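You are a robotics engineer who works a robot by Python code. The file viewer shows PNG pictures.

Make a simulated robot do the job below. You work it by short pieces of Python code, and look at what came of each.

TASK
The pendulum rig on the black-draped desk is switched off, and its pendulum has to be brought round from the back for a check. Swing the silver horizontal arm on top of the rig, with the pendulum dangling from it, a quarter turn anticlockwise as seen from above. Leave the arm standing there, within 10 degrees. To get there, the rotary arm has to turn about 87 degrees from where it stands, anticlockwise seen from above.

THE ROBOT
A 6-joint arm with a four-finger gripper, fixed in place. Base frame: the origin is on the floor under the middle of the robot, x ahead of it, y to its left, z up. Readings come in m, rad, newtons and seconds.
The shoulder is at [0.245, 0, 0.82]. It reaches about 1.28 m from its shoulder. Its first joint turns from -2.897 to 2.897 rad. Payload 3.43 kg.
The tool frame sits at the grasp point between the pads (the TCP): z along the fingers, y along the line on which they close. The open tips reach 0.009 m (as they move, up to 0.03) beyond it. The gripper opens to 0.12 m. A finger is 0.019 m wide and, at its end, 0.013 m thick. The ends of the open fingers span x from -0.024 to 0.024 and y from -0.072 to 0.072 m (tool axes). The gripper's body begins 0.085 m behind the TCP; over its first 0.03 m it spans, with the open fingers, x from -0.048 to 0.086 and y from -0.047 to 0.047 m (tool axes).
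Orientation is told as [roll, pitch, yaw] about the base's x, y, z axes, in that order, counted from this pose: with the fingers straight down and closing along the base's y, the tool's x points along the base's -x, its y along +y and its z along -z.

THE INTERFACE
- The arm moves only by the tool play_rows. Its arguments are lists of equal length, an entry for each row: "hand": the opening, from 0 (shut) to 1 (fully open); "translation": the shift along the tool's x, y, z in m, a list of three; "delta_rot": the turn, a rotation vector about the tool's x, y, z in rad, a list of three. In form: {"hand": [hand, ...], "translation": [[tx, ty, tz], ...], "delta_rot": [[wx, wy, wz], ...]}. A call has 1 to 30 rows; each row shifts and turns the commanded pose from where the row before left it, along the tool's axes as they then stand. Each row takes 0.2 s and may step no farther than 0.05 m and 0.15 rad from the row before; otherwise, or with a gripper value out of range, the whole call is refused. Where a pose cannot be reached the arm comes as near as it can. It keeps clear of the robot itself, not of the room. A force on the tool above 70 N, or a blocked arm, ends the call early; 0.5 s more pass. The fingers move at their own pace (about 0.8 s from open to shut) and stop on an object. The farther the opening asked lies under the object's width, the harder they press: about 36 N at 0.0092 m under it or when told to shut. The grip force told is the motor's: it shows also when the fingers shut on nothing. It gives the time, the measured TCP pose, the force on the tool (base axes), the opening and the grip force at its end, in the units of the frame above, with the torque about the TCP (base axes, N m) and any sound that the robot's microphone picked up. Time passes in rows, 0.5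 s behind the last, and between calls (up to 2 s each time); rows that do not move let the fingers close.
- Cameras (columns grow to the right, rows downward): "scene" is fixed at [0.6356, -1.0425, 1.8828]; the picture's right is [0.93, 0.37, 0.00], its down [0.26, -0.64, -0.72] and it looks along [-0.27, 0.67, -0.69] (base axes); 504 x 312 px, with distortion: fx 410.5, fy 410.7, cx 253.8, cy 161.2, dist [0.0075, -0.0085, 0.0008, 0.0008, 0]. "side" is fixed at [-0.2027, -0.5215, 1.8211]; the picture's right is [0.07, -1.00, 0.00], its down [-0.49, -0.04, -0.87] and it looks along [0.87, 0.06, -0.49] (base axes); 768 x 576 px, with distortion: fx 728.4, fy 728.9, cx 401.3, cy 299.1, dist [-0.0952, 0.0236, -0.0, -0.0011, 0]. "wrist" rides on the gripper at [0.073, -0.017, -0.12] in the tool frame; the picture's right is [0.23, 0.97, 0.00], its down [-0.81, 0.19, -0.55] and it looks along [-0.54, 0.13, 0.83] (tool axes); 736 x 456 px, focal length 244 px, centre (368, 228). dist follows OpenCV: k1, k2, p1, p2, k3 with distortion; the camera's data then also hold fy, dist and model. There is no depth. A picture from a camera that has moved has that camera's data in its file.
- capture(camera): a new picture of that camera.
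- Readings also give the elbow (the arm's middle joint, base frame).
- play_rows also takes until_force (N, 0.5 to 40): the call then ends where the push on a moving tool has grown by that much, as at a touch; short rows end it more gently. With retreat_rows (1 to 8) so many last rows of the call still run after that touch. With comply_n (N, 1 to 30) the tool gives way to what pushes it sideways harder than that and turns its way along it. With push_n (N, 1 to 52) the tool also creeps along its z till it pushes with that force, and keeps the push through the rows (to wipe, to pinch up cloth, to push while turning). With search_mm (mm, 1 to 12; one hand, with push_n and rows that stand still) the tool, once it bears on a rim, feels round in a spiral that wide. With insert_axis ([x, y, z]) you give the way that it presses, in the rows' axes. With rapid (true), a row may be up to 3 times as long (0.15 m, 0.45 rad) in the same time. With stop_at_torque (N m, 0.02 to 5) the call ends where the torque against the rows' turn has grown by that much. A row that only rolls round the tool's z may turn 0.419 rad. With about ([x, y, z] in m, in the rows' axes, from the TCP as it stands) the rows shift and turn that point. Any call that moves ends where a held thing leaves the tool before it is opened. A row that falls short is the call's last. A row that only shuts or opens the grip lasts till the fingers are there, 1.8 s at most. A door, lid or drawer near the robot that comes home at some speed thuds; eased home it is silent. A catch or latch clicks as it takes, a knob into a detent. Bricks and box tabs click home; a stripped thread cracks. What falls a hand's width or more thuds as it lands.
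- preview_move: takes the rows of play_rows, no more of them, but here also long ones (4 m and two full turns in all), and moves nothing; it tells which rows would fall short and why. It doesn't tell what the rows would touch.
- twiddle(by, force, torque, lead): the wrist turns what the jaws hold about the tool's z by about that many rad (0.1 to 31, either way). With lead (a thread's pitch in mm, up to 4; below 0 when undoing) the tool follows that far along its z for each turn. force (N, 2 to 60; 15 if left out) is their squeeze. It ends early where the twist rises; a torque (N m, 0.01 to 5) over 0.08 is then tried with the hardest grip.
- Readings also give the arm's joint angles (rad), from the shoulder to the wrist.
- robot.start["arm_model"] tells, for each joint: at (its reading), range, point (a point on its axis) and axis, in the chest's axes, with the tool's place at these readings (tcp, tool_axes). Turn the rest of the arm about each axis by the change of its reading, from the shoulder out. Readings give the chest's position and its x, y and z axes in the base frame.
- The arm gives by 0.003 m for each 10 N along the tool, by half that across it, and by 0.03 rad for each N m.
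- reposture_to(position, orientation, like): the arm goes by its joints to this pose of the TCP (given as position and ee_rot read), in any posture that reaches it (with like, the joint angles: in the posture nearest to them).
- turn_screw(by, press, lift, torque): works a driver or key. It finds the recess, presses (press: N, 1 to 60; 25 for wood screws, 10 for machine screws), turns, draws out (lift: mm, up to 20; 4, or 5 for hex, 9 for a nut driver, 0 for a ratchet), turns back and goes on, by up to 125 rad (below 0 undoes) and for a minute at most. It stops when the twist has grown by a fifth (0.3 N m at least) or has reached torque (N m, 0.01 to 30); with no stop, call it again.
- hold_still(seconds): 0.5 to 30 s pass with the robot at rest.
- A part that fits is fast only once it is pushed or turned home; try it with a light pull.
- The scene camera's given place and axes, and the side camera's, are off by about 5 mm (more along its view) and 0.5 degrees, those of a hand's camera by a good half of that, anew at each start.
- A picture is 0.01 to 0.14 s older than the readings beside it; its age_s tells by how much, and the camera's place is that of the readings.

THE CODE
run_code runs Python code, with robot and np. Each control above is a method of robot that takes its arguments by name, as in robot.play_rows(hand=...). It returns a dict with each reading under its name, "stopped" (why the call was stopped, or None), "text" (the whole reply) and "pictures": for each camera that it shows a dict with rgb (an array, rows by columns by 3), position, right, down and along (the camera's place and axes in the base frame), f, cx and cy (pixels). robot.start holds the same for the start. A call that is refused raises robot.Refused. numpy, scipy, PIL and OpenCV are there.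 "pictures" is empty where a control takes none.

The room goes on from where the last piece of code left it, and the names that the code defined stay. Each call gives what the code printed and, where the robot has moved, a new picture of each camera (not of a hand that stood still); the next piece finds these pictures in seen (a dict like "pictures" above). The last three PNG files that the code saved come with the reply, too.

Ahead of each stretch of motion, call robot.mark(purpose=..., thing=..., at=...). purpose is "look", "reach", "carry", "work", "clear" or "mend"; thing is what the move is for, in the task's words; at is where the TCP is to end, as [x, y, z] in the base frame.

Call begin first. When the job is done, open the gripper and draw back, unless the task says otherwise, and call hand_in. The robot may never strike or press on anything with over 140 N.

Request:
begin()

```text
The code runs in /workdir/runs/start0.
t: 0.0
position: [0.2169, -0.3897, 1.446]
ee_rot: [-0.002, 0.0, 0.0]
ft_force: [0.4, -0.5, -0.9]
moment: [0.03, 0.0, 0.03]
width: 0.1199
gripper_force: 0.1
joint angles: [1.7, 0.124, 0.0, 0.548, 0.012, 1.571, -1.7]
elbow: [0.2366, -0.0618, 1.3157]
chest position: [0.2564, 0.0008, 0.817]
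chest axes: [[0.9999, 0.0002, -0.0132], [-0.0002, 1.0, 0.0], [0.0132, 0.0, 0.9999]]
at 0 s; pictures: scene, wrist, side
```

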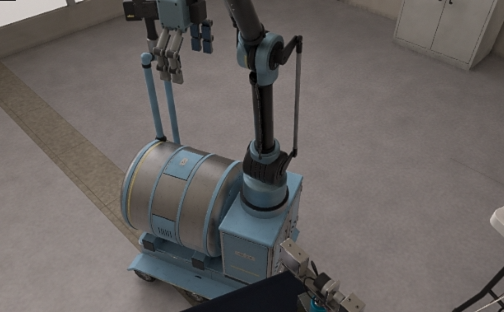

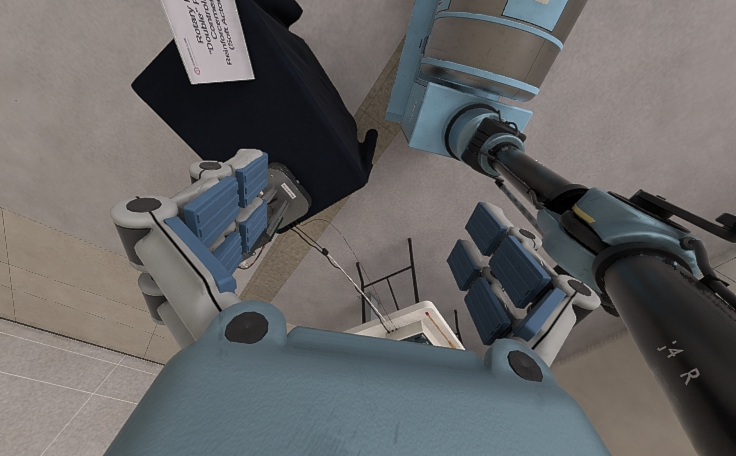

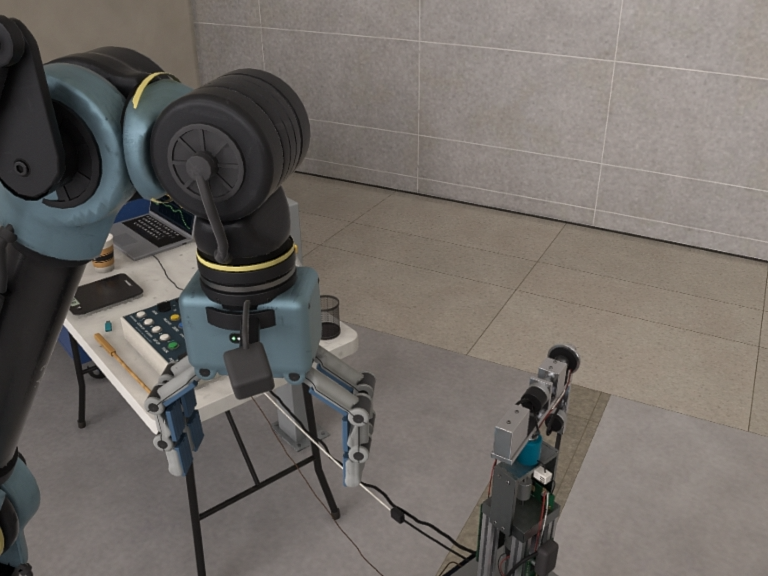

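```python
from PIL import Image
import cv2, json
print({k:(v if k not in('pictures','text') else None) for k,v in robot.start.items()})
P=robot.start['pictures']
for k,v in P.items():
    print(k,{a:b for a,b in v.items() if a!='rgb'})
def crop(pic,box,s,name):
    im=Image.fromarray(np.asarray(pic['rgb'] if isinstance(pic,dict) else pic).astype(np.uint8)).crop(box)
    im=im.resize((int(im.width*s),int(im.height*s)),Image.BICUBIC); im.save(name)
crop(P['side'],(440,320,640,576),4,'a.png')
crop(P['scene'],(250,220,400,312),7,'b.png')
crop(P['wrist'],(120,0,420,330),3,'c.png')
```

```text
{'stopped': None, 'text': None, 't': 0.0, 'position': [0.2169, -0.3897, 1.446], 'ee_rot': [-0.002, 0.0, 0.0], 'ft_force': [0.4, -0.5, -0.9], 'moment': [0.03, 0.0, 0.03], 'width': 0.1199, 'gripper_force': 0.1, 'joint angles': [1.7, 0.124, 0.0, 0.548, 0.012, 1.571, -1.7], 'elbow': [0.2366, -0.0618, 1.3157], 'chest position': [0.2564, 0.0008, 0.817], 'chest axes': [[0.9999, 0.0002, -0.0132], [-0.0002, 1.0, 0.0], [0.0132, 0.0, 0.9999]], 'pictures': None, 'arm_model': {'at': [1.6996, 0.12374, 0.0, 0.54768, 0.01222, 1.57045, -1.69978], 'range': [[-2.86234, 2.86234], [-0.90757, 1.46608], [0.0, 0.0], [0.48869, 2.9147], [-2.86234, 2.86234], [-2.00713, 2.00713], [-3.00197, 3.00197]], 'point': [[-0.0087, 0.0, -0.1566], [-0.0108, 0.0, 0.0034], [-0.0152, -0.0183, 0.1517], [-0.0253, -0.0609, 0.4976], [-0.0598, -0.289, 0.8744], [-0.0726, -0.3882, 0.8742], [-0.071, -0.3883, 0.8093]], 'axis': [[0.0132, 0.0, -0.9999], [0.0, 0.0, 0.0], [0.0, 0.0, 0.0], [0.0, 0.0, 0.0], [-0.1285, -0.9917, -0.0017], [0.9914, -0.1285, 0.0253], [0.0253, -0.0019, -0.9997]], 'slides': [False, False, False, False, False, False, False], 'tcp': [-0.0665, -0.3887, 0.6313], 'tool_axes': [[-0.9997, -0.0001, -0.0253], [-0.0001, 1.0, -0.0019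], [0.0253, -0.0019, -0.9997]]}}
scene {'position': array([ 0.6356, -1.0425,  1.8828]), 'right': array([0.9278, 0.3731, 0.    ]), 'down': array([ 0.2593, -0.6448, -0.719 ]), 'along': array([-0.2683,  0.6671, -0.695 ]), 'f': 410.5, 'cx': 253.8, 'cy': 161.2, 'fy': 410.7, 'dist': array([ 0.0075, -0.0085,  0.0008,  0.0008,  0.    ]), 'model': 'radial', 'age_s': 0.089}
wrist {'position': array([ 0.144 , -0.4053,  1.5658]), 'right': array([-0.2295,  0.9733, -0.0019]), 'down': array([0.8113, 0.1923, 0.5521]), 'along': array([ 0.5377,  0.1252, -0.8338]), 'f': 243.9, 'cx': 368.0, 'cy': 228.0, 'age_s': 0.029}
side {'position': array([-0.2027, -0.5215,  1.8211]), 'right': array([ 0.071 , -0.9975,  0.    ]), 'down': array([-0.491 , -0.035 , -0.8705]), 'along': array([ 0.8683,  0.0618, -0.4922]), 'f': 728.4, 'cx': 401.3, 'cy': 299.1, 'fy': 728.9, 'dist': array([-0.0952,  0.0236, -0.    , -0.0011,  0.    ]), 'model': 'radial', 'age_s': 0.115}
at 0 s; pictures: a.png, b.png, c.png
```

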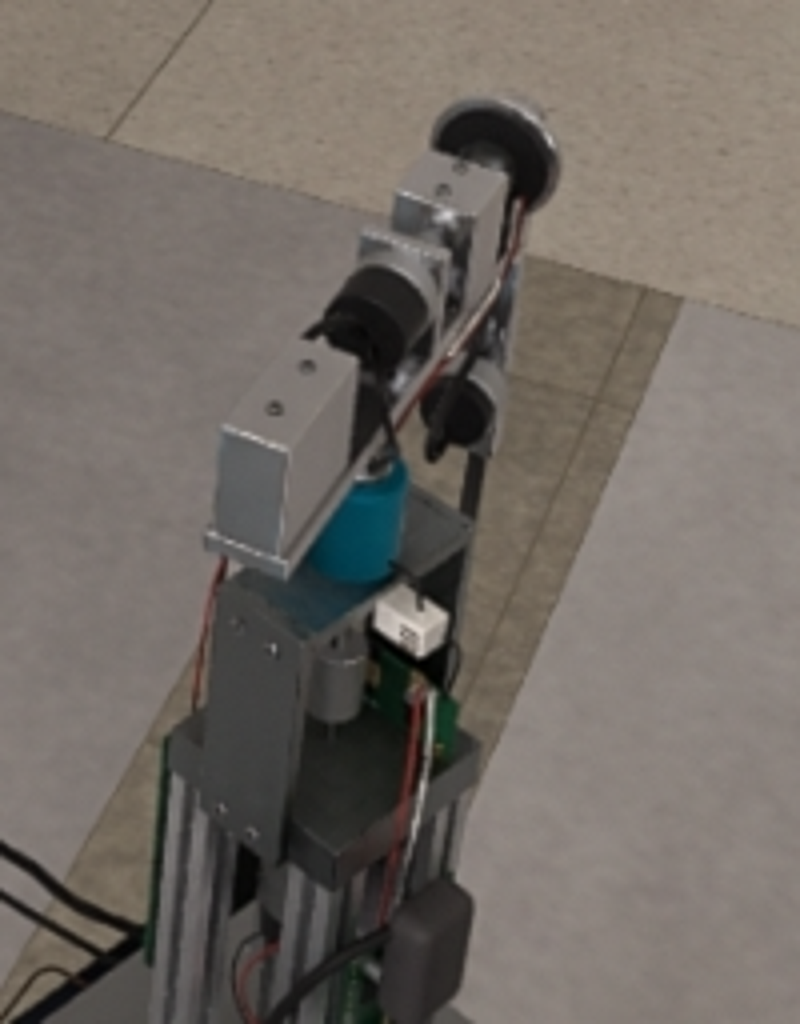

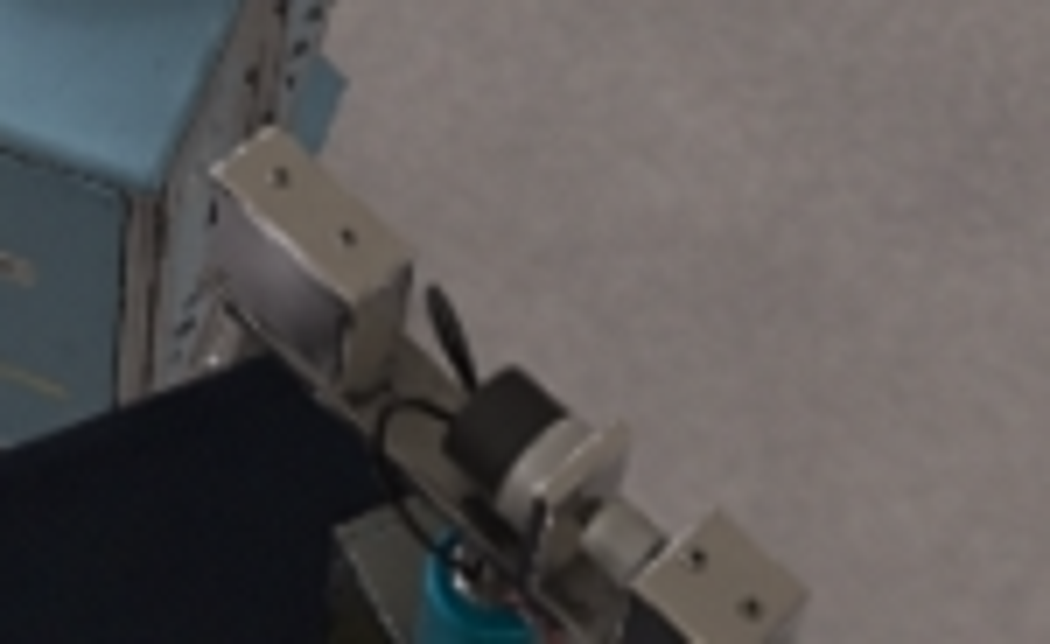

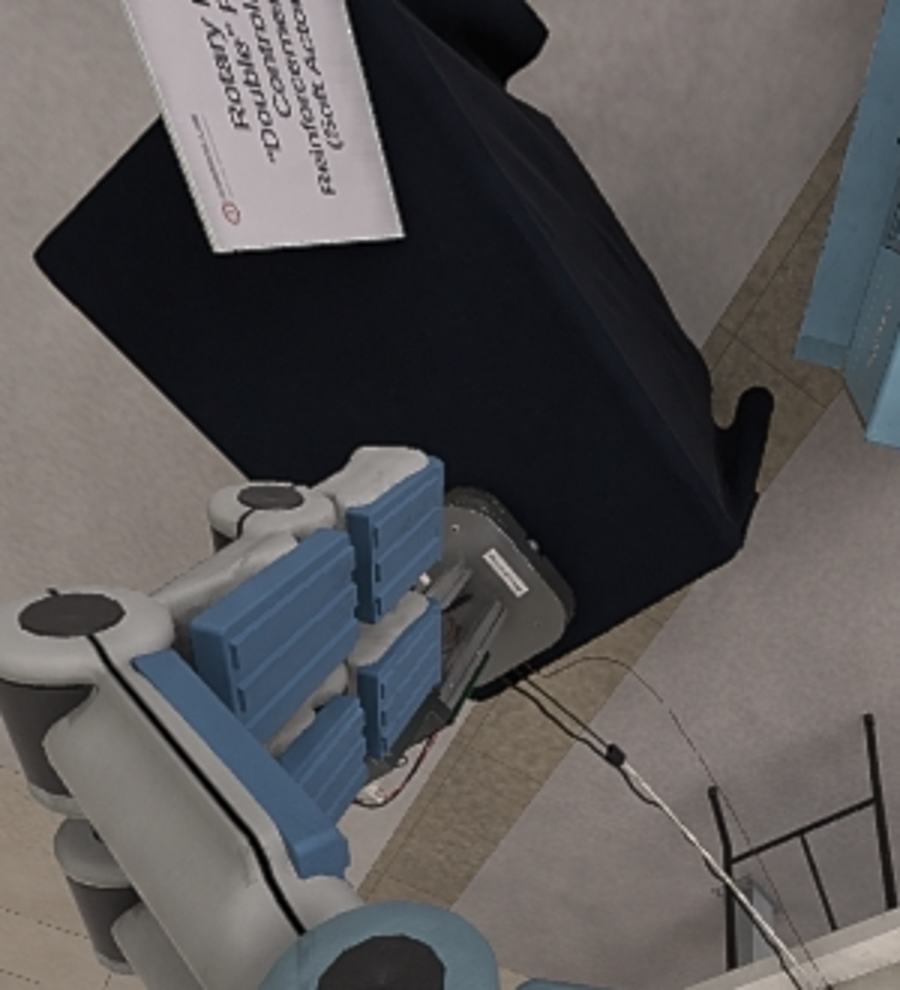

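```python
def ray(pic,uv):
    K=np.array([[pic['f'],0,pic['cx']],[0,pic.get('fy',pic['f']),pic['cy']],[0,0,1.]])
    d=np.array(pic.get('dist',np.zeros(5)),float)
    n=cv2.undistortPoints(np.array([[uv]],float),K,d)[0,0]
    r=n[0]*np.array(pic['right'])+n[1]*np.array(pic['down'])+np.array(pic['along'])
    return np.array(pic['position'],float), r/np.linalg.norm(r)
def proj(pic,X):
    X=np.atleast_2d(np.array(X,float))-np.array(pic['position'])
    c=np.stack([X@np.array(pic['right']),X@np.array(pic['down']),X@np.array(pic['along'])],1)
    K=np.array([[pic['f'],0,pic['cx']],[0,pic.get('fy',pic['f']),pic['cy']],[0,0,1.]])
    d=np.array(pic.get('dist',np.zeros(5)),float)
    return cv2.projectPoints(c,np.zeros(3),np.zeros(3),K,d)[0][:,0]
def tri(obs):
    A=np.zeros((3,3));b=np.zeros(3);rs=[]
    for pic,uv in obs:
        o,r=ray(pic,uv);M=np.eye(3)-np.outer(r,r);A+=M;b+=M@o;rs.append((o,M))
    X=np.linalg.solve(A,b)
    return X,[np.linalg.norm(M@(X-o)) for o,M in rs]
def onz(pic,uv,z):
    o,r=ray(pic,uv);return o+r*(z-o[2])/r[2]
np.set_printoptions(precision=4,suppress=True)
sd=lambda u,v:(440+(u+.5)/4-.5,320+(v+.5)/4-.5)
sc=lambda u,v:(250+(u+.5)/7-.5,220+(v+.5)/7-.5)
pts={'cw1':((275,408),(281,178)),'cw2':((307,367),(348,236)),'b1':((443,190),(697,556)),'b2':((460,168),(751,607)),
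'cwc_nl':((222,428),(270,127)),'cwc_nr':((286,448),(212,172)),'cwc_fr':((357,360),(354,308)),'cwc_fl':((297,340),(413,260)),
'bl_nl':((396,196),(717,511)),'bl_nr':((473,217),(637,584)), 'pl_l':((362,231),(624,424)),'pl_r':((446,256),(540,505))}
for k,(a,b) in pts.items():
    print(k,tri([(P['side'],sd(*a)),(P['scene'],sc(*b))]))
# average some frames for less noise
def avg(cam,n=8):
    ims=[robot.capture(camera=cam) for _ in range(n)]
    ps=[i['pictures'][cam] for i in ims]
    p=dict(ps[0]);p['rgb']=np.mean([q['rgb'].astype(float) for q in ps],0);return p
S0=avg('side');C0=avg('scene');W0=avg('wrist',4)
def gam(p,g=0.7): return (255*(np.asarray(p['rgb'],float)/255)**g)
crop(gam(S0),(470,335,600,500),7,'a.png')
crop(gam(C0),(265,230,375,312),10,'b.png')
crop(gam(S0,0.6),(420,440,600,576),6,'c.png')
```

```text
cw1 (array([ 0.5313, -0.6048,  1.2326]), [np.float64(0.0013139231234141342), np.float64(0.0013139231234142329)])
cw2 (array([ 0.5532, -0.6161,  1.2327]), [np.float64(0.0017413019035129975), np.float64(0.001741301903513105)])
b1 (array([ 0.6579, -0.6708,  1.2324]), [np.float64(0.001964391564098978), np.float64(0.001964391564098643)])
b2 (array([ 0.6727, -0.6785,  1.2321]), [np.float64(0.0018969427884160317), np.float64(0.001896942788415987)])
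cwc_nl (array([ 0.523 , -0.5881,  1.2301]), [np.float64(0.0009675332649394026), np.float64(0.0009675332649394365)])
cwc_nr (array([ 0.5134, -0.608 ,  1.2307]), [np.float64(0.0006429408410436589), np.float64(0.0006429408410436227)])
cwc_fr (array([ 0.5611, -0.6336,  1.2297]), [np.float64(0.0010545200579875193), np.float64(0.001054520057987647)])
cwc_fl (array([ 0.571 , -0.6144,  1.2296]), [np.float64(0.0014422698263434257), np.float64(0.0014422698263434623)])
bl_nl (array([ 0.6601, -0.6547,  1.2277]), [np.float64(0.002078657734871022), np.float64(0.002078657734870905)])
bl_nr (array([ 0.6465, -0.6808,  1.2289]), [np.float64(0.0015092479419037677), np.float64(0.0015092479419038258)])
pl_l (array([ 0.6337, -0.6408,  1.2301]), [np.float64(0.0013998717924372905), np.float64(0.001399871792437282)])
pl_r (array([ 0.62  , -0.6692,  1.23  ]), [np.float64(0.0005906989956297857), np.float64(0.0005906989956297825)])
at 0 s; pictures: a.png, b.png, c.png
```

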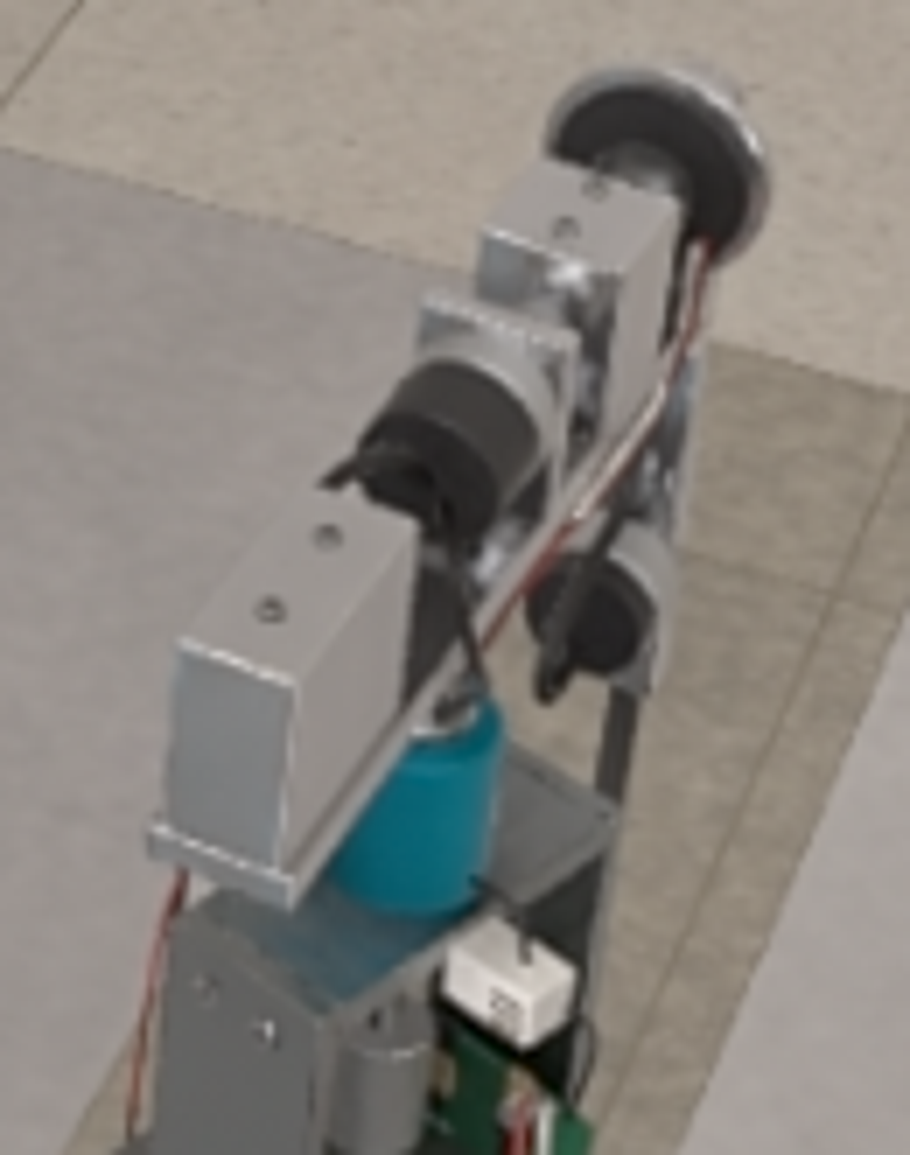

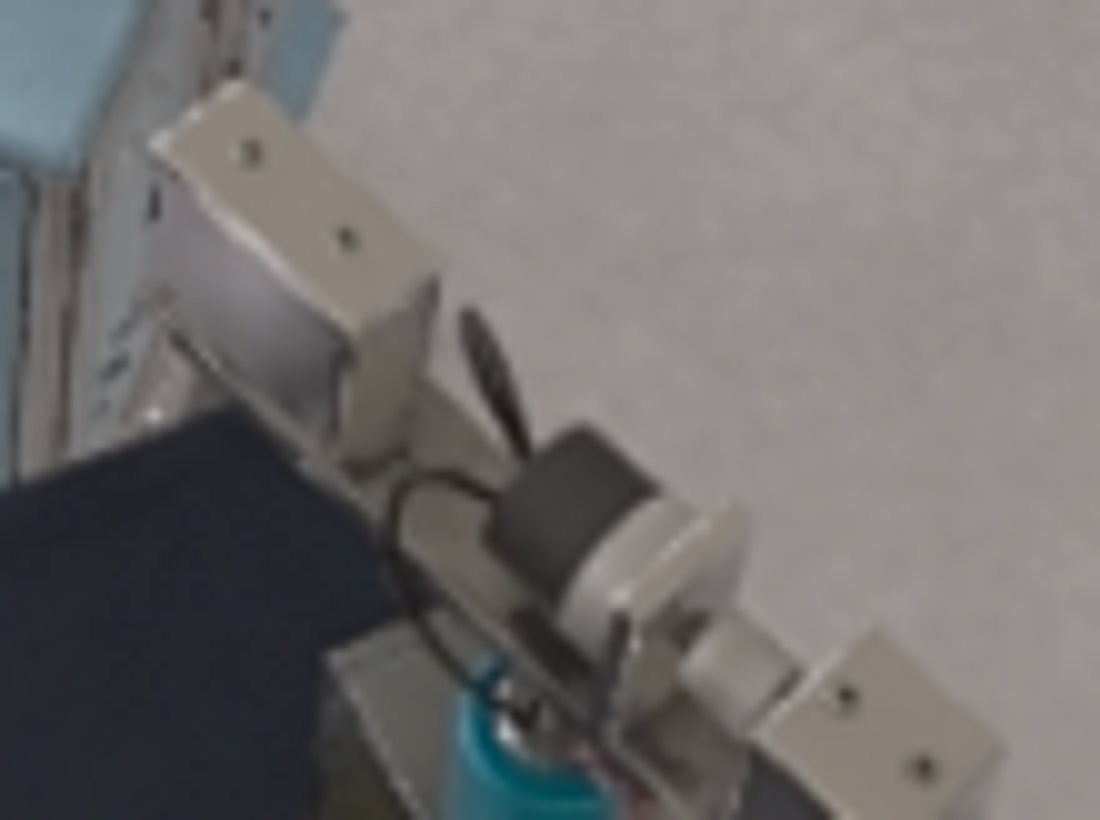

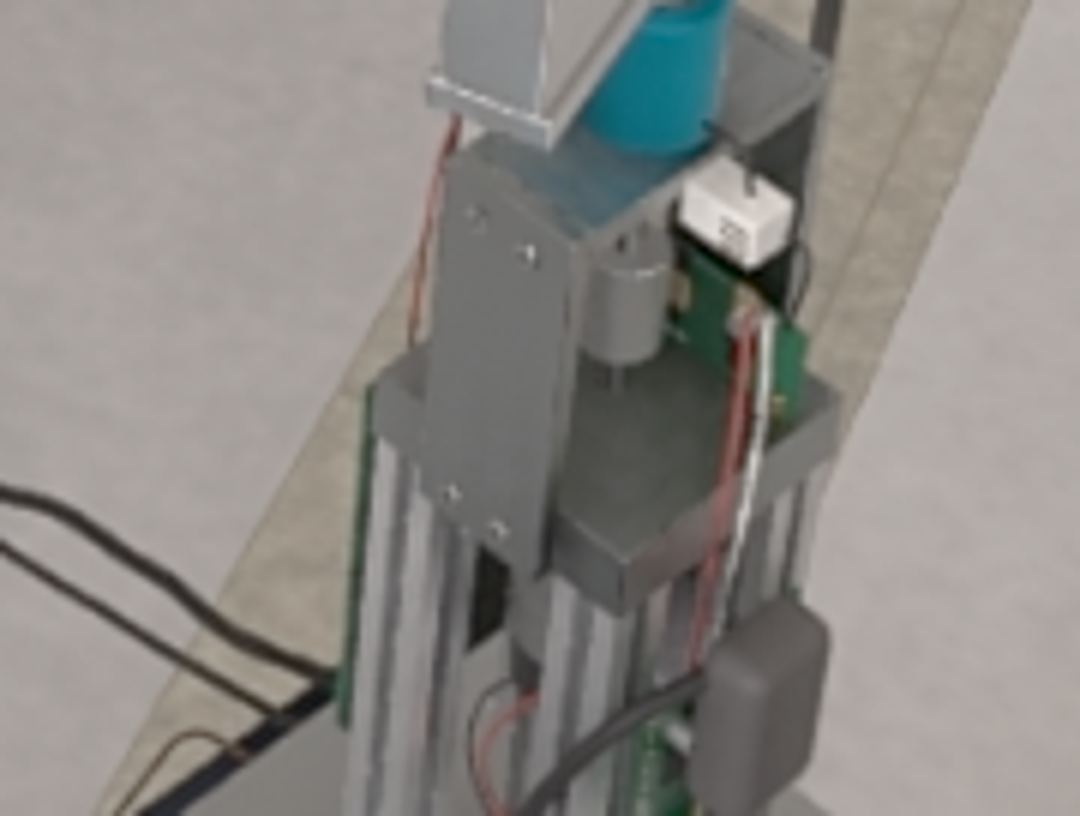

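```python
from scipy.spatial.transform import Rotation as Rot
sd7=lambda u,v:(470+(u+.5)/7-.5,335+(v+.5)/7-.5)
sc10=lambda u,v:(265+(u+.5)/10-.5,230+(v+.5)/10-.5)
sd6=lambda u,v:(420+(u+.5)/6-.5,440+(v+.5)/6-.5)
a0=np.array([0.5313,-0.6048]);d=np.array([0.1414,-0.0737]);d/=np.linalg.norm(d);n=np.array([-d[1],d[0]])
print(np.degrees(np.arctan2(d[1],d[0])))
def onplane(pic,uv,off=0):
    o,r=ray(pic,uv);t=(off-(o[:2]-a0)@n)/(r[:2]@n);X=o+t*r;return X,(X[:2]-a0)@d
print('hub',tri([(S0,sd7(432,712)),(C0,sc10(540,712))]), onplane(C0,sc10(540,712)))
print('shaft',onplane(S0,sd6(618,378)),onplane(S0,sd6(625,320)))
print('block corner top/bottom',onplane(S0,sd7(293,685),-0.011),onplane(S0,sd7(280,872),-0.011))
for z in (1.23,1.2,1.19,1.185,1.18,1.175):
    print(z,(proj(S0,[0.5134,-0.608,z])[0]+.5-[470,335])*7-.5,(proj(C0,[0.5611,-0.6336,z])[0]+.5-[265,230])*10-.5)
R0=np.diag([-1.,1,-1])
def Rof(e): return Rot.from_euler('xyz',e).as_matrix()@R0
def rows_from(p,R,poses,hands):
    T=[];W=[]
    for (q,Q) in poses:
        T.append((R.T@(np.array(q)-p)).tolist());W.append(Rot.from_matrix(R.T@Q).as_rotvec().tolist());p=np.array(q);R=Q
    return dict(hand=[float(h) for h in hands],translation=T,delta_rot=W)
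def mj(s): return 10*s**3-15*s**4+6*s**5
def ss(s): return 3*s**2-2*s**3
p0=np.array(robot.start['position']);e0=np.array(robot.start['ee_rot'])
yaw0=np.arctan2(d[1],d[0])
pre=np.array([0.540,-0.6095,1.30])
N=14
poses=[(p0+(pre-p0)*ss(i/N),Rof(e0+(np.array([0,0,yaw0])-e0)*ss(i/N))) for i in range(1,N+1)]
hands=[1-0.45*ss(i/N) for i in range(1,N+1)]
rw=rows_from(p0,Rof(e0),poses,hands)
piv=np.array([0.605,-0.643])
ex=[(np.array([0.54,-0.6095,1.23]),Rof([0,0,yaw0]))]
for a in np.radians([20,40,60,87]):
    ex.append((np.r_[piv-0.073*np.array([np.cos(yaw0+a),np.sin(yaw0+a)]),1.23],Rof([0,0,yaw0+a])))
ex.append((ex[-1][0]+[0,0,0.13],ex[-1][1]))
print(robot.preview_move(**rows_from(p0,Rof(e0),poses+ex,hands+[0.5]*6))['text'])
```

```text
-27.529264987806933
hub (array([ 0.6077, -0.6473,  1.1471]), [np.float64(0.002200847362629232), np.float64(0.0022008473626293676)]) (array([ 0.6087, -0.6451,  1.1472]), np.float64(0.08724646562329762))
shaft (array([ 0.6177, -0.6498,  1.0051]), np.float64(0.09741002899066624)) (array([ 0.6176, -0.6498,  1.0256]), np.float64(0.09729389562499723))
block corner top/bottom (array([ 0.5162, -0.6093,  1.2265]), np.float64(-0.011277447002339538)) (array([ 0.519 , -0.6108,  1.1796]), np.float64(-0.008085661022071955))
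1.23 [288.004 679.75 ] [352.1039 343.3572]
1.2 [275.0426 807.6756] [339.6978 431.178 ]
1.19 [270.798  849.3369] [335.7114 459.4055]
1.185 [268.6897 869.9876] [333.745 473.331]
1.18 [266.5908 890.5194] [331.7961 487.1332]
1.175 [264.5011 910.9332] [329.8646 500.8137]
would fall short: row 20 (row 20: the arm is stretched; short by 0.132 m and 0.0 rad; no clear posture reaches the last pose from here)
at 0 s; pictures: scene, wrist, side
```

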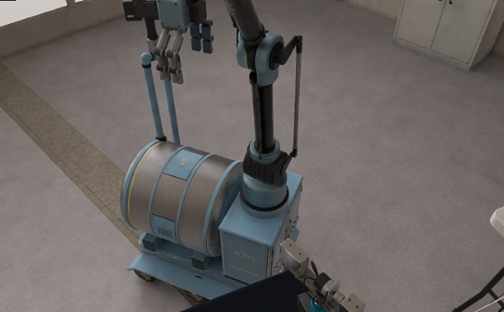

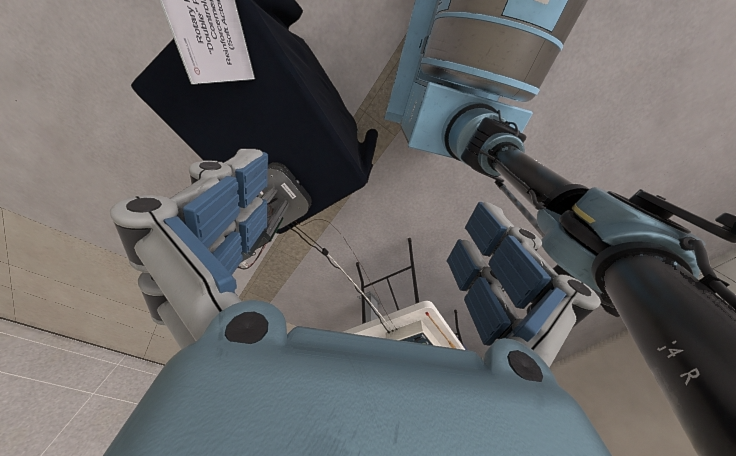

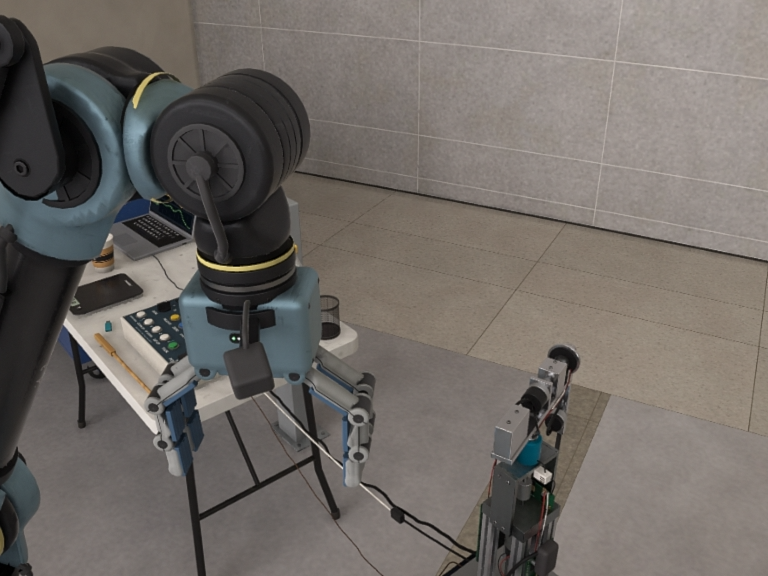

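```python
def ok(p,R):
    t=robot.preview_move(**rows_from(p0,Rof(e0),[(np.array(p),R)],[0.5]))['text']
    return t.split('\n')[0]
piv=np.array([0.612,-0.647])
def gp(a,lean,r=0.08,z=1.23):
    y=yaw0+np.radians(a)
    return np.r_[piv-r*np.array([np.cos(y),np.sin(y)]),z],Rof([0,np.radians(lean),y])
print(ok(*gp(0,0)))
print(gp(0,15)[1][:,2])
for lean in (0,10,20):
  for a in (0,45,87):
    lo,hi=1.15,1.5
    for _ in range(6):
        m=(lo+hi)/2
        if 'would fall short' in ok(*gp(a,lean,z=m)): hi=m
        else: lo=m
    print(lean,a,round(lo,3),ok(*gp(a,lean,z=hi))[:200])
```

```text
every row is in reach
[-0.2295  0.1196 -0.9659]
0 0 1.32 would fall short: row 1 (row 1: the arm is stretched; short by 0.013 m and 0.017 rad; no clear posture reaches the last pose from here; it does with the tool turned by [-0.244, -0.087, 0.0] rad about 
0 45 1.276 would fall short: row 1 (row 1: the arm is stretched; short by 0.012 m and 0.0 rad; no clear posture reaches the last pose from here; it does with the tool turned by [-0.244, -0.087, 0.0] rad about th
0 87 1.221 would fall short: row 1 (row 1: the arm is stretched; short by 0.008 m and 0.017 rad; no clear posture reaches the last pose from here; it does with the tool turned by [-0.262, -0.07, 0.0] rad about t
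10 0 1.298 would fall short: row 1 (row 1: the arm is stretched; short by 0.014 m and 0.017 rad; no clear posture reaches the last pose from here; it does with the tool turned by [-0.454, 0.244, 0.087] rad about
10 45 1.276 would fall short: row 1 (row 1: the arm is stretched; short by 0.012 m and 0.017 rad; no clear posture reaches the last pose from here; it does with the tool turned by [-0.244, -0.07, 0.052] rad about
10 87 1.248 would fall short: row 1 (row 1: the arm is stretched; short by 0.007 m and 0.017 rad; no clear posture reaches the last pose from here; it does with the tool turned by [-0.244, -0.07, 0.035] rad about
20 0 1.276 would fall short: row 1 (row 1: the arm is stretched; short by 0.008 m and 0.017 rad; no clear posture reaches the last pose from here; it does with the tool turned by [-0.436, 0.227, 0.175] rad about
20 45 1.276 would fall short: row 1 (row 1: the arm is stretched; short by 0.005 m and 0.0 rad; no clear posture reaches the last pose from here; it does with the tool turned by [-0.227, -0.07, 0.087] rad about t
20 87 1.281 would fall short: row 1 (row 1: the arm is stretched; short by 0.012 m and 0.017 rad; no clear posture reaches the last pose from here; it does with the tool turned by [-0.244, -0.052, 0.07] rad about
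at 0 s; pictures: scene, wrist, side
```

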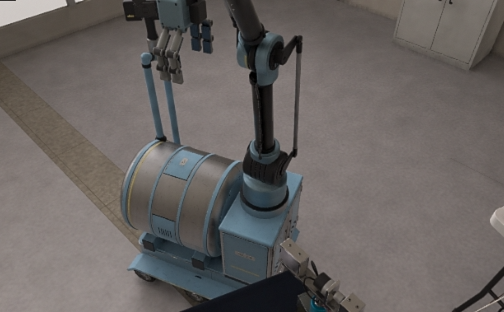

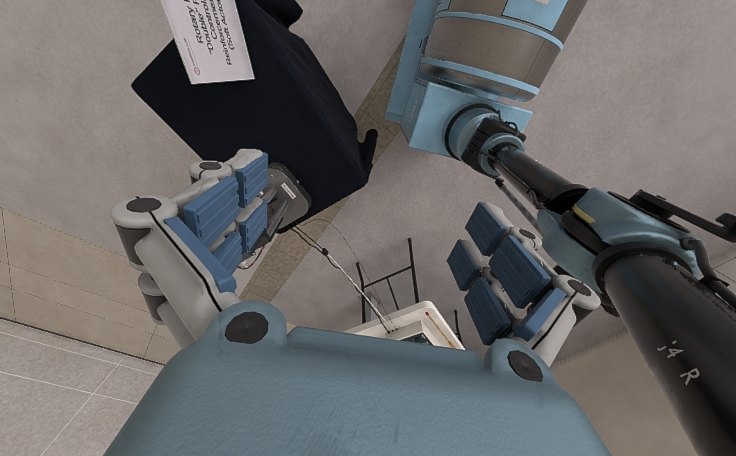

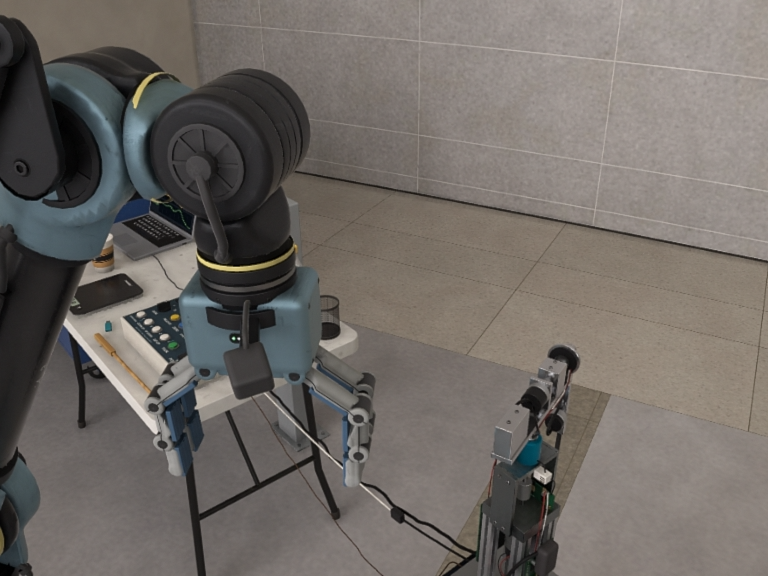

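```python
S0=avg('side',16);C0=avg('scene',16)
sS=[sd7(270,608),sd7(327,536),sd7(565,228),sd7(595,188)]
sC=[sc10(251,152),sc10(347,237),sc10(847,695),sc10(922,768)]
def line(pic,uvs,z=1.232):
    X=np.array([onz(pic,u,z)[:2] for u in uvs]);c=X.mean(0);dd=np.linalg.svd(X-c)[2][0]
    if dd@(X[-1]-X[0])<0: dd=-dd
    return X,c,dd
for nm,pic,uvs in (('side',S0,sS),('scene',C0,sC)):
    X,c,dd=line(pic,uvs);print(nm,X,np.degrees(np.arctan2(dd[1],dd[0])),(X-X[0])@dd)
def overlay(pic,box,s,name,curves,g=0.7):
    im=Image.fromarray(gam(pic,g).astype(np.uint8)).crop(box);im=np.array(im.resize((im.width*s,im.height*s),Image.BICUBIC))
    for X,col in curves:
        uv=(proj(pic,X)+.5-np.array(box[:2]))*s-.5
        cv2.polylines(im,[np.round(uv*16).astype(np.int32)],False,col,1,cv2.LINE_AA,4)
    Image.fromarray(im).save(name)
def circ(c,z,r): t=np.linspace(0,2*np.pi,60);return np.c_[c[0]+r*np.cos(t),c[1]+r*np.sin(t),np.full(60,z)]
for nm,pic,uvs,box,s in (('a.png',S0,sS,(480,400,570,520),9),('b.png',C0,sC,(285,262,355,312),15)):
    X,c,dd=line(pic,uvs);o=c+((X[0]-c)@dd)*dd
    cv=[]
    for sv,col in ((0.080,(255,0,0)),(0.088,(0,255,0)),(0.096,(255,255,0))):
        q=o+sv*dd;cv.append((np.array([[*q,z] for z in np.linspace(1.0,1.18,10)]),col))
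    q=o+0.088*dd
    cv+= [(circ(q,1.14,0.017),(0,255,0)),(circ(q,1.10,0.017),(0,255,0))]
    overlay(pic,box,s,nm,cv)
```

```text
side [[ 0.5311 -0.6056]
 [ 0.5528 -0.6173]
 [ 0.6563 -0.672 ]
 [ 0.6711 -0.6797]] -27.88543767284791 [0.     0.0247 0.1418 0.1585]
scene [[ 0.5314 -0.6026]
 [ 0.5537 -0.6137]
 [ 0.6591 -0.6685]
 [ 0.6735 -0.6767]] -27.539139976344945 [0.     0.0249 0.1437 0.1603]
at 0 s; pictures: a.png, b.png
```

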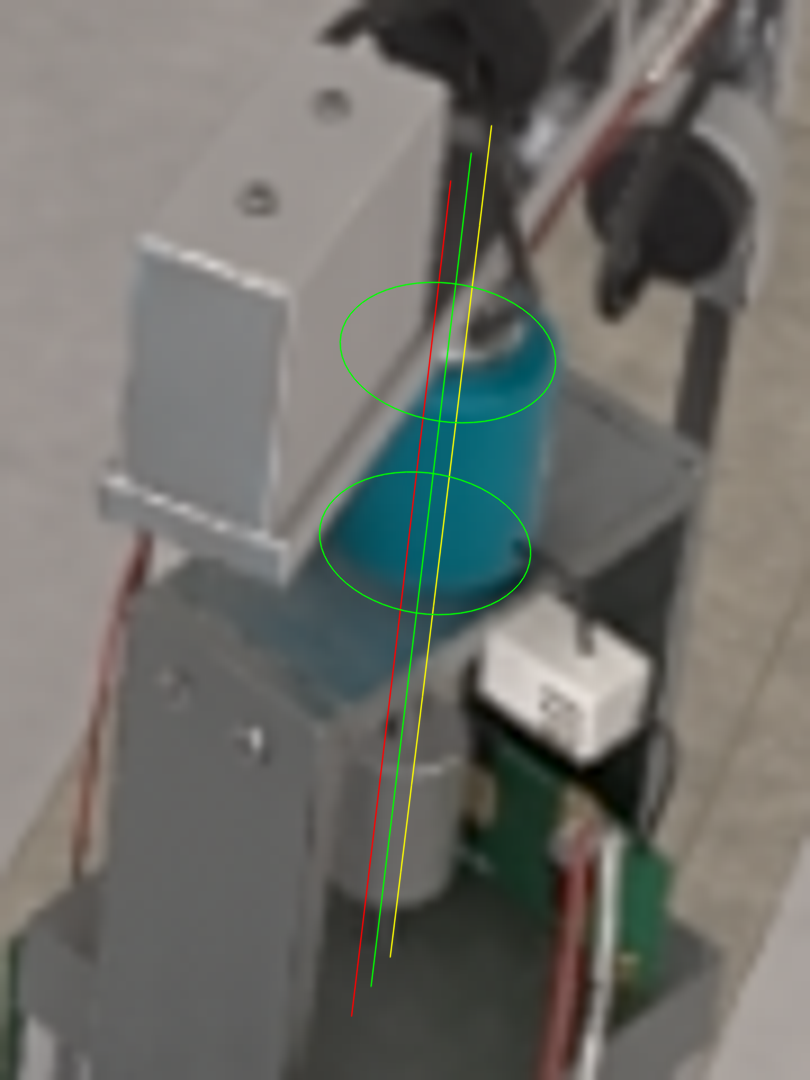

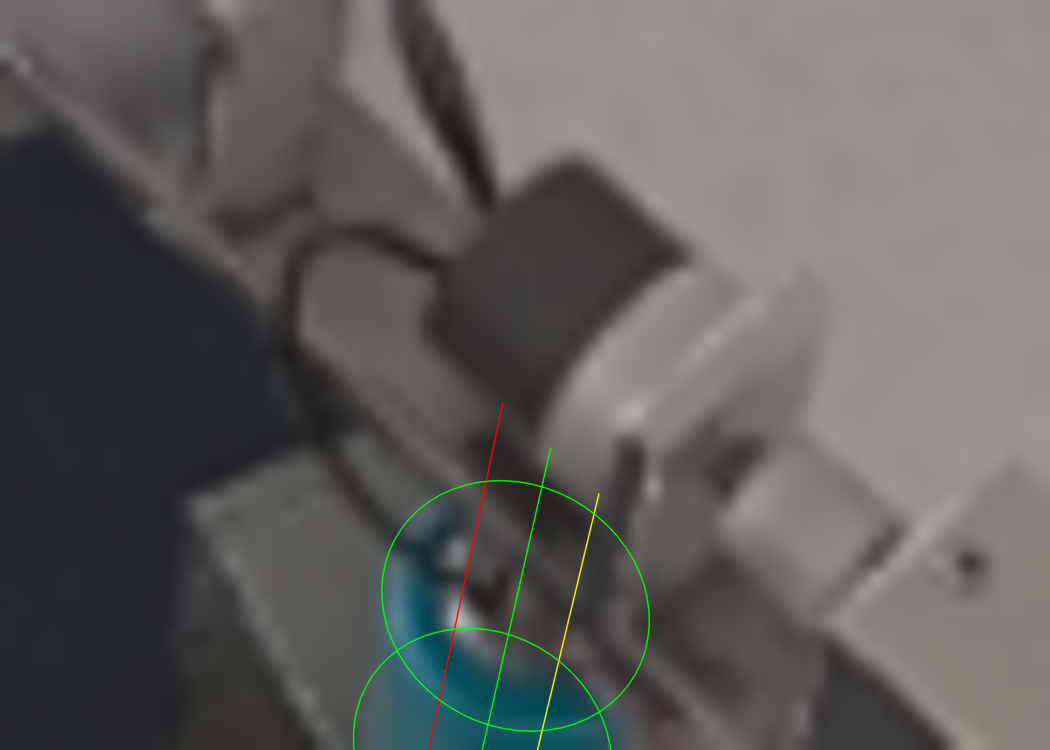

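```python
yaw0=np.radians(-27.7);d=np.array([np.cos(yaw0),np.sin(yaw0)]);n=np.array([-d[1],d[0]]);a0=np.array([0.5313,-0.6042])
LEAN=np.radians(15)
pre=np.r_[a0-0.012*d,1.285]
e1=np.array([0,LEAN,yaw0])
N=14
poses=[(p0+(pre-p0)*ss(i/N),Rof(e0+(e1-e0)*ss(i/N))) for i in range(1,N+1)]
hands=[1-0.5*ss(i/N) for i in range(1,N+1)]
rw=rows_from(p0,Rof(e0),poses,hands)
pv=robot.preview_move(**rw)['text'];print(pv,max(np.linalg.norm(rw['translation'],axis=1)))
if 'every row' in pv:
    robot.mark(purpose='reach',thing='silver horizontal arm of the pendulum rig',at=pre.tolist())
    r=robot.play_rows(**rw);print(r['text'])
    cmd=poses[-1]
```

```text
every row is in reach 0.042810811032763345
t: 3.8
position: [0.5165, -0.5965, 1.2837]
ee_rot: [-0.006, 0.261, -0.481]
ft_force: [0.8, 0.2, -0.8]
moment: [-0.02, -0.03, -0.04]
width: 0.0603
gripper_force: 0.0
joint angles: [1.114, 0.532, 0.0, 0.89, -0.148, 1.772, -0.649]
elbow: [0.3569, -0.2281, 1.2468]
joints allow a turn about the tool's z of: [3.491, -2.269]
chest position: [0.2565, 0.0008, 0.817]
chest axes: [[0.9999, 0.0002, -0.0132], [-0.0002, 1.0, 0.0], [0.0132, 0.0, 0.9999]]
at 4 s; pictures: scene, wrist, side
```

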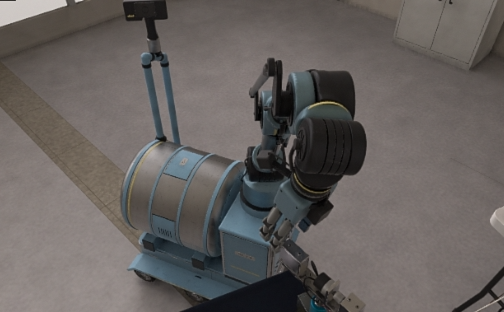

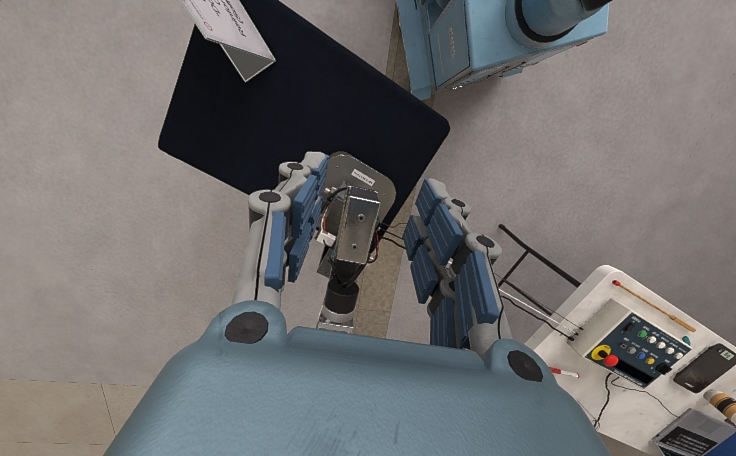

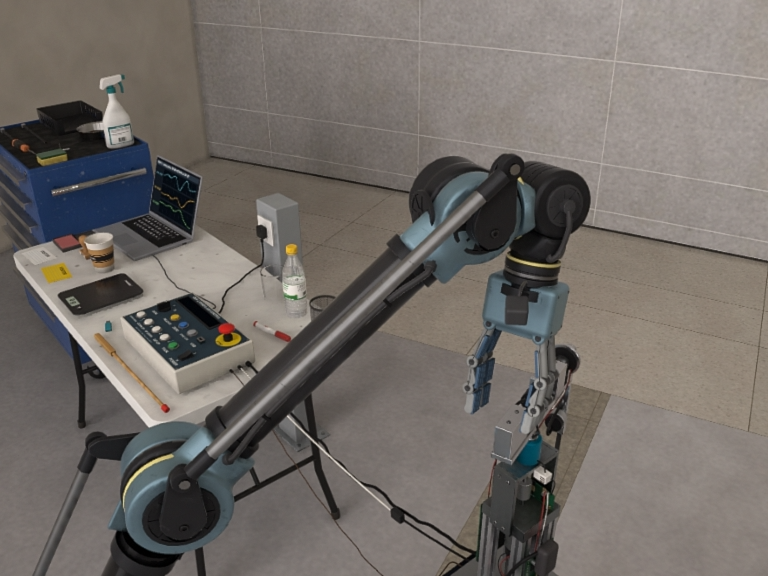

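```python
W1=avg('wrist',8);S1=avg('side',8);C1=avg('scene',8)
rr=robot.capture(camera='wrist');print(rr['text']);print(pre)
print({a:b for a,b in W1.items() if a!='rgb'})
def A(s,l,z): return np.r_[a0+s*d+l*n,z]
blk=np.array([A(-0.012,-0.011,1.231),A(0.043,-0.011,1.231),A(0.043,0.011,1.231),A(-0.012,0.011,1.231),A(-0.012,-0.011,1.231)])
pm=np.array(r['position']);Rm=Rof(r['ee_rot'])
def tips(pm,Rm,w,zt=0.026):
    out=[]
    for sg in(-1,1):
        out.append((np.array([pm+Rm@np.array([x,sg*(w/2+y),zt]) for x,y in((-.024,0),(.024,0),(.024,.013),(-.024,.013),(-.024,0))]),(255,255,0)))
    return out
cv=[(blk,(255,0,0)),(np.array([A(0,0,1.232),A(0.16,0,1.232)]),(0,255,0))]+tips(pm,Rm,0.0603)
overlay(W1,(270,130,480,340),5,'a.png',cv)
overlay(S1,(450,330,600,480),7,'b.png',cv)
overlay(C1,(250,190,370,312),8,'c.png',cv)
```

```text
taken
[ 0.5207 -0.5986  1.285 ]
{'position': array([ 0.4744, -0.5926,  1.4191]), 'right': array([0.2505, 0.9666, 0.0551]), 'down': array([ 0.9108, -0.2546,  0.3252]), 'along': array([ 0.3283, -0.0312, -0.9441]), 'f': 243.9, 'cx': 368.0, 'cy': 228.0, 'age_s': 0.052}
at 4 s; pictures: a.png, b.png, c.png
```

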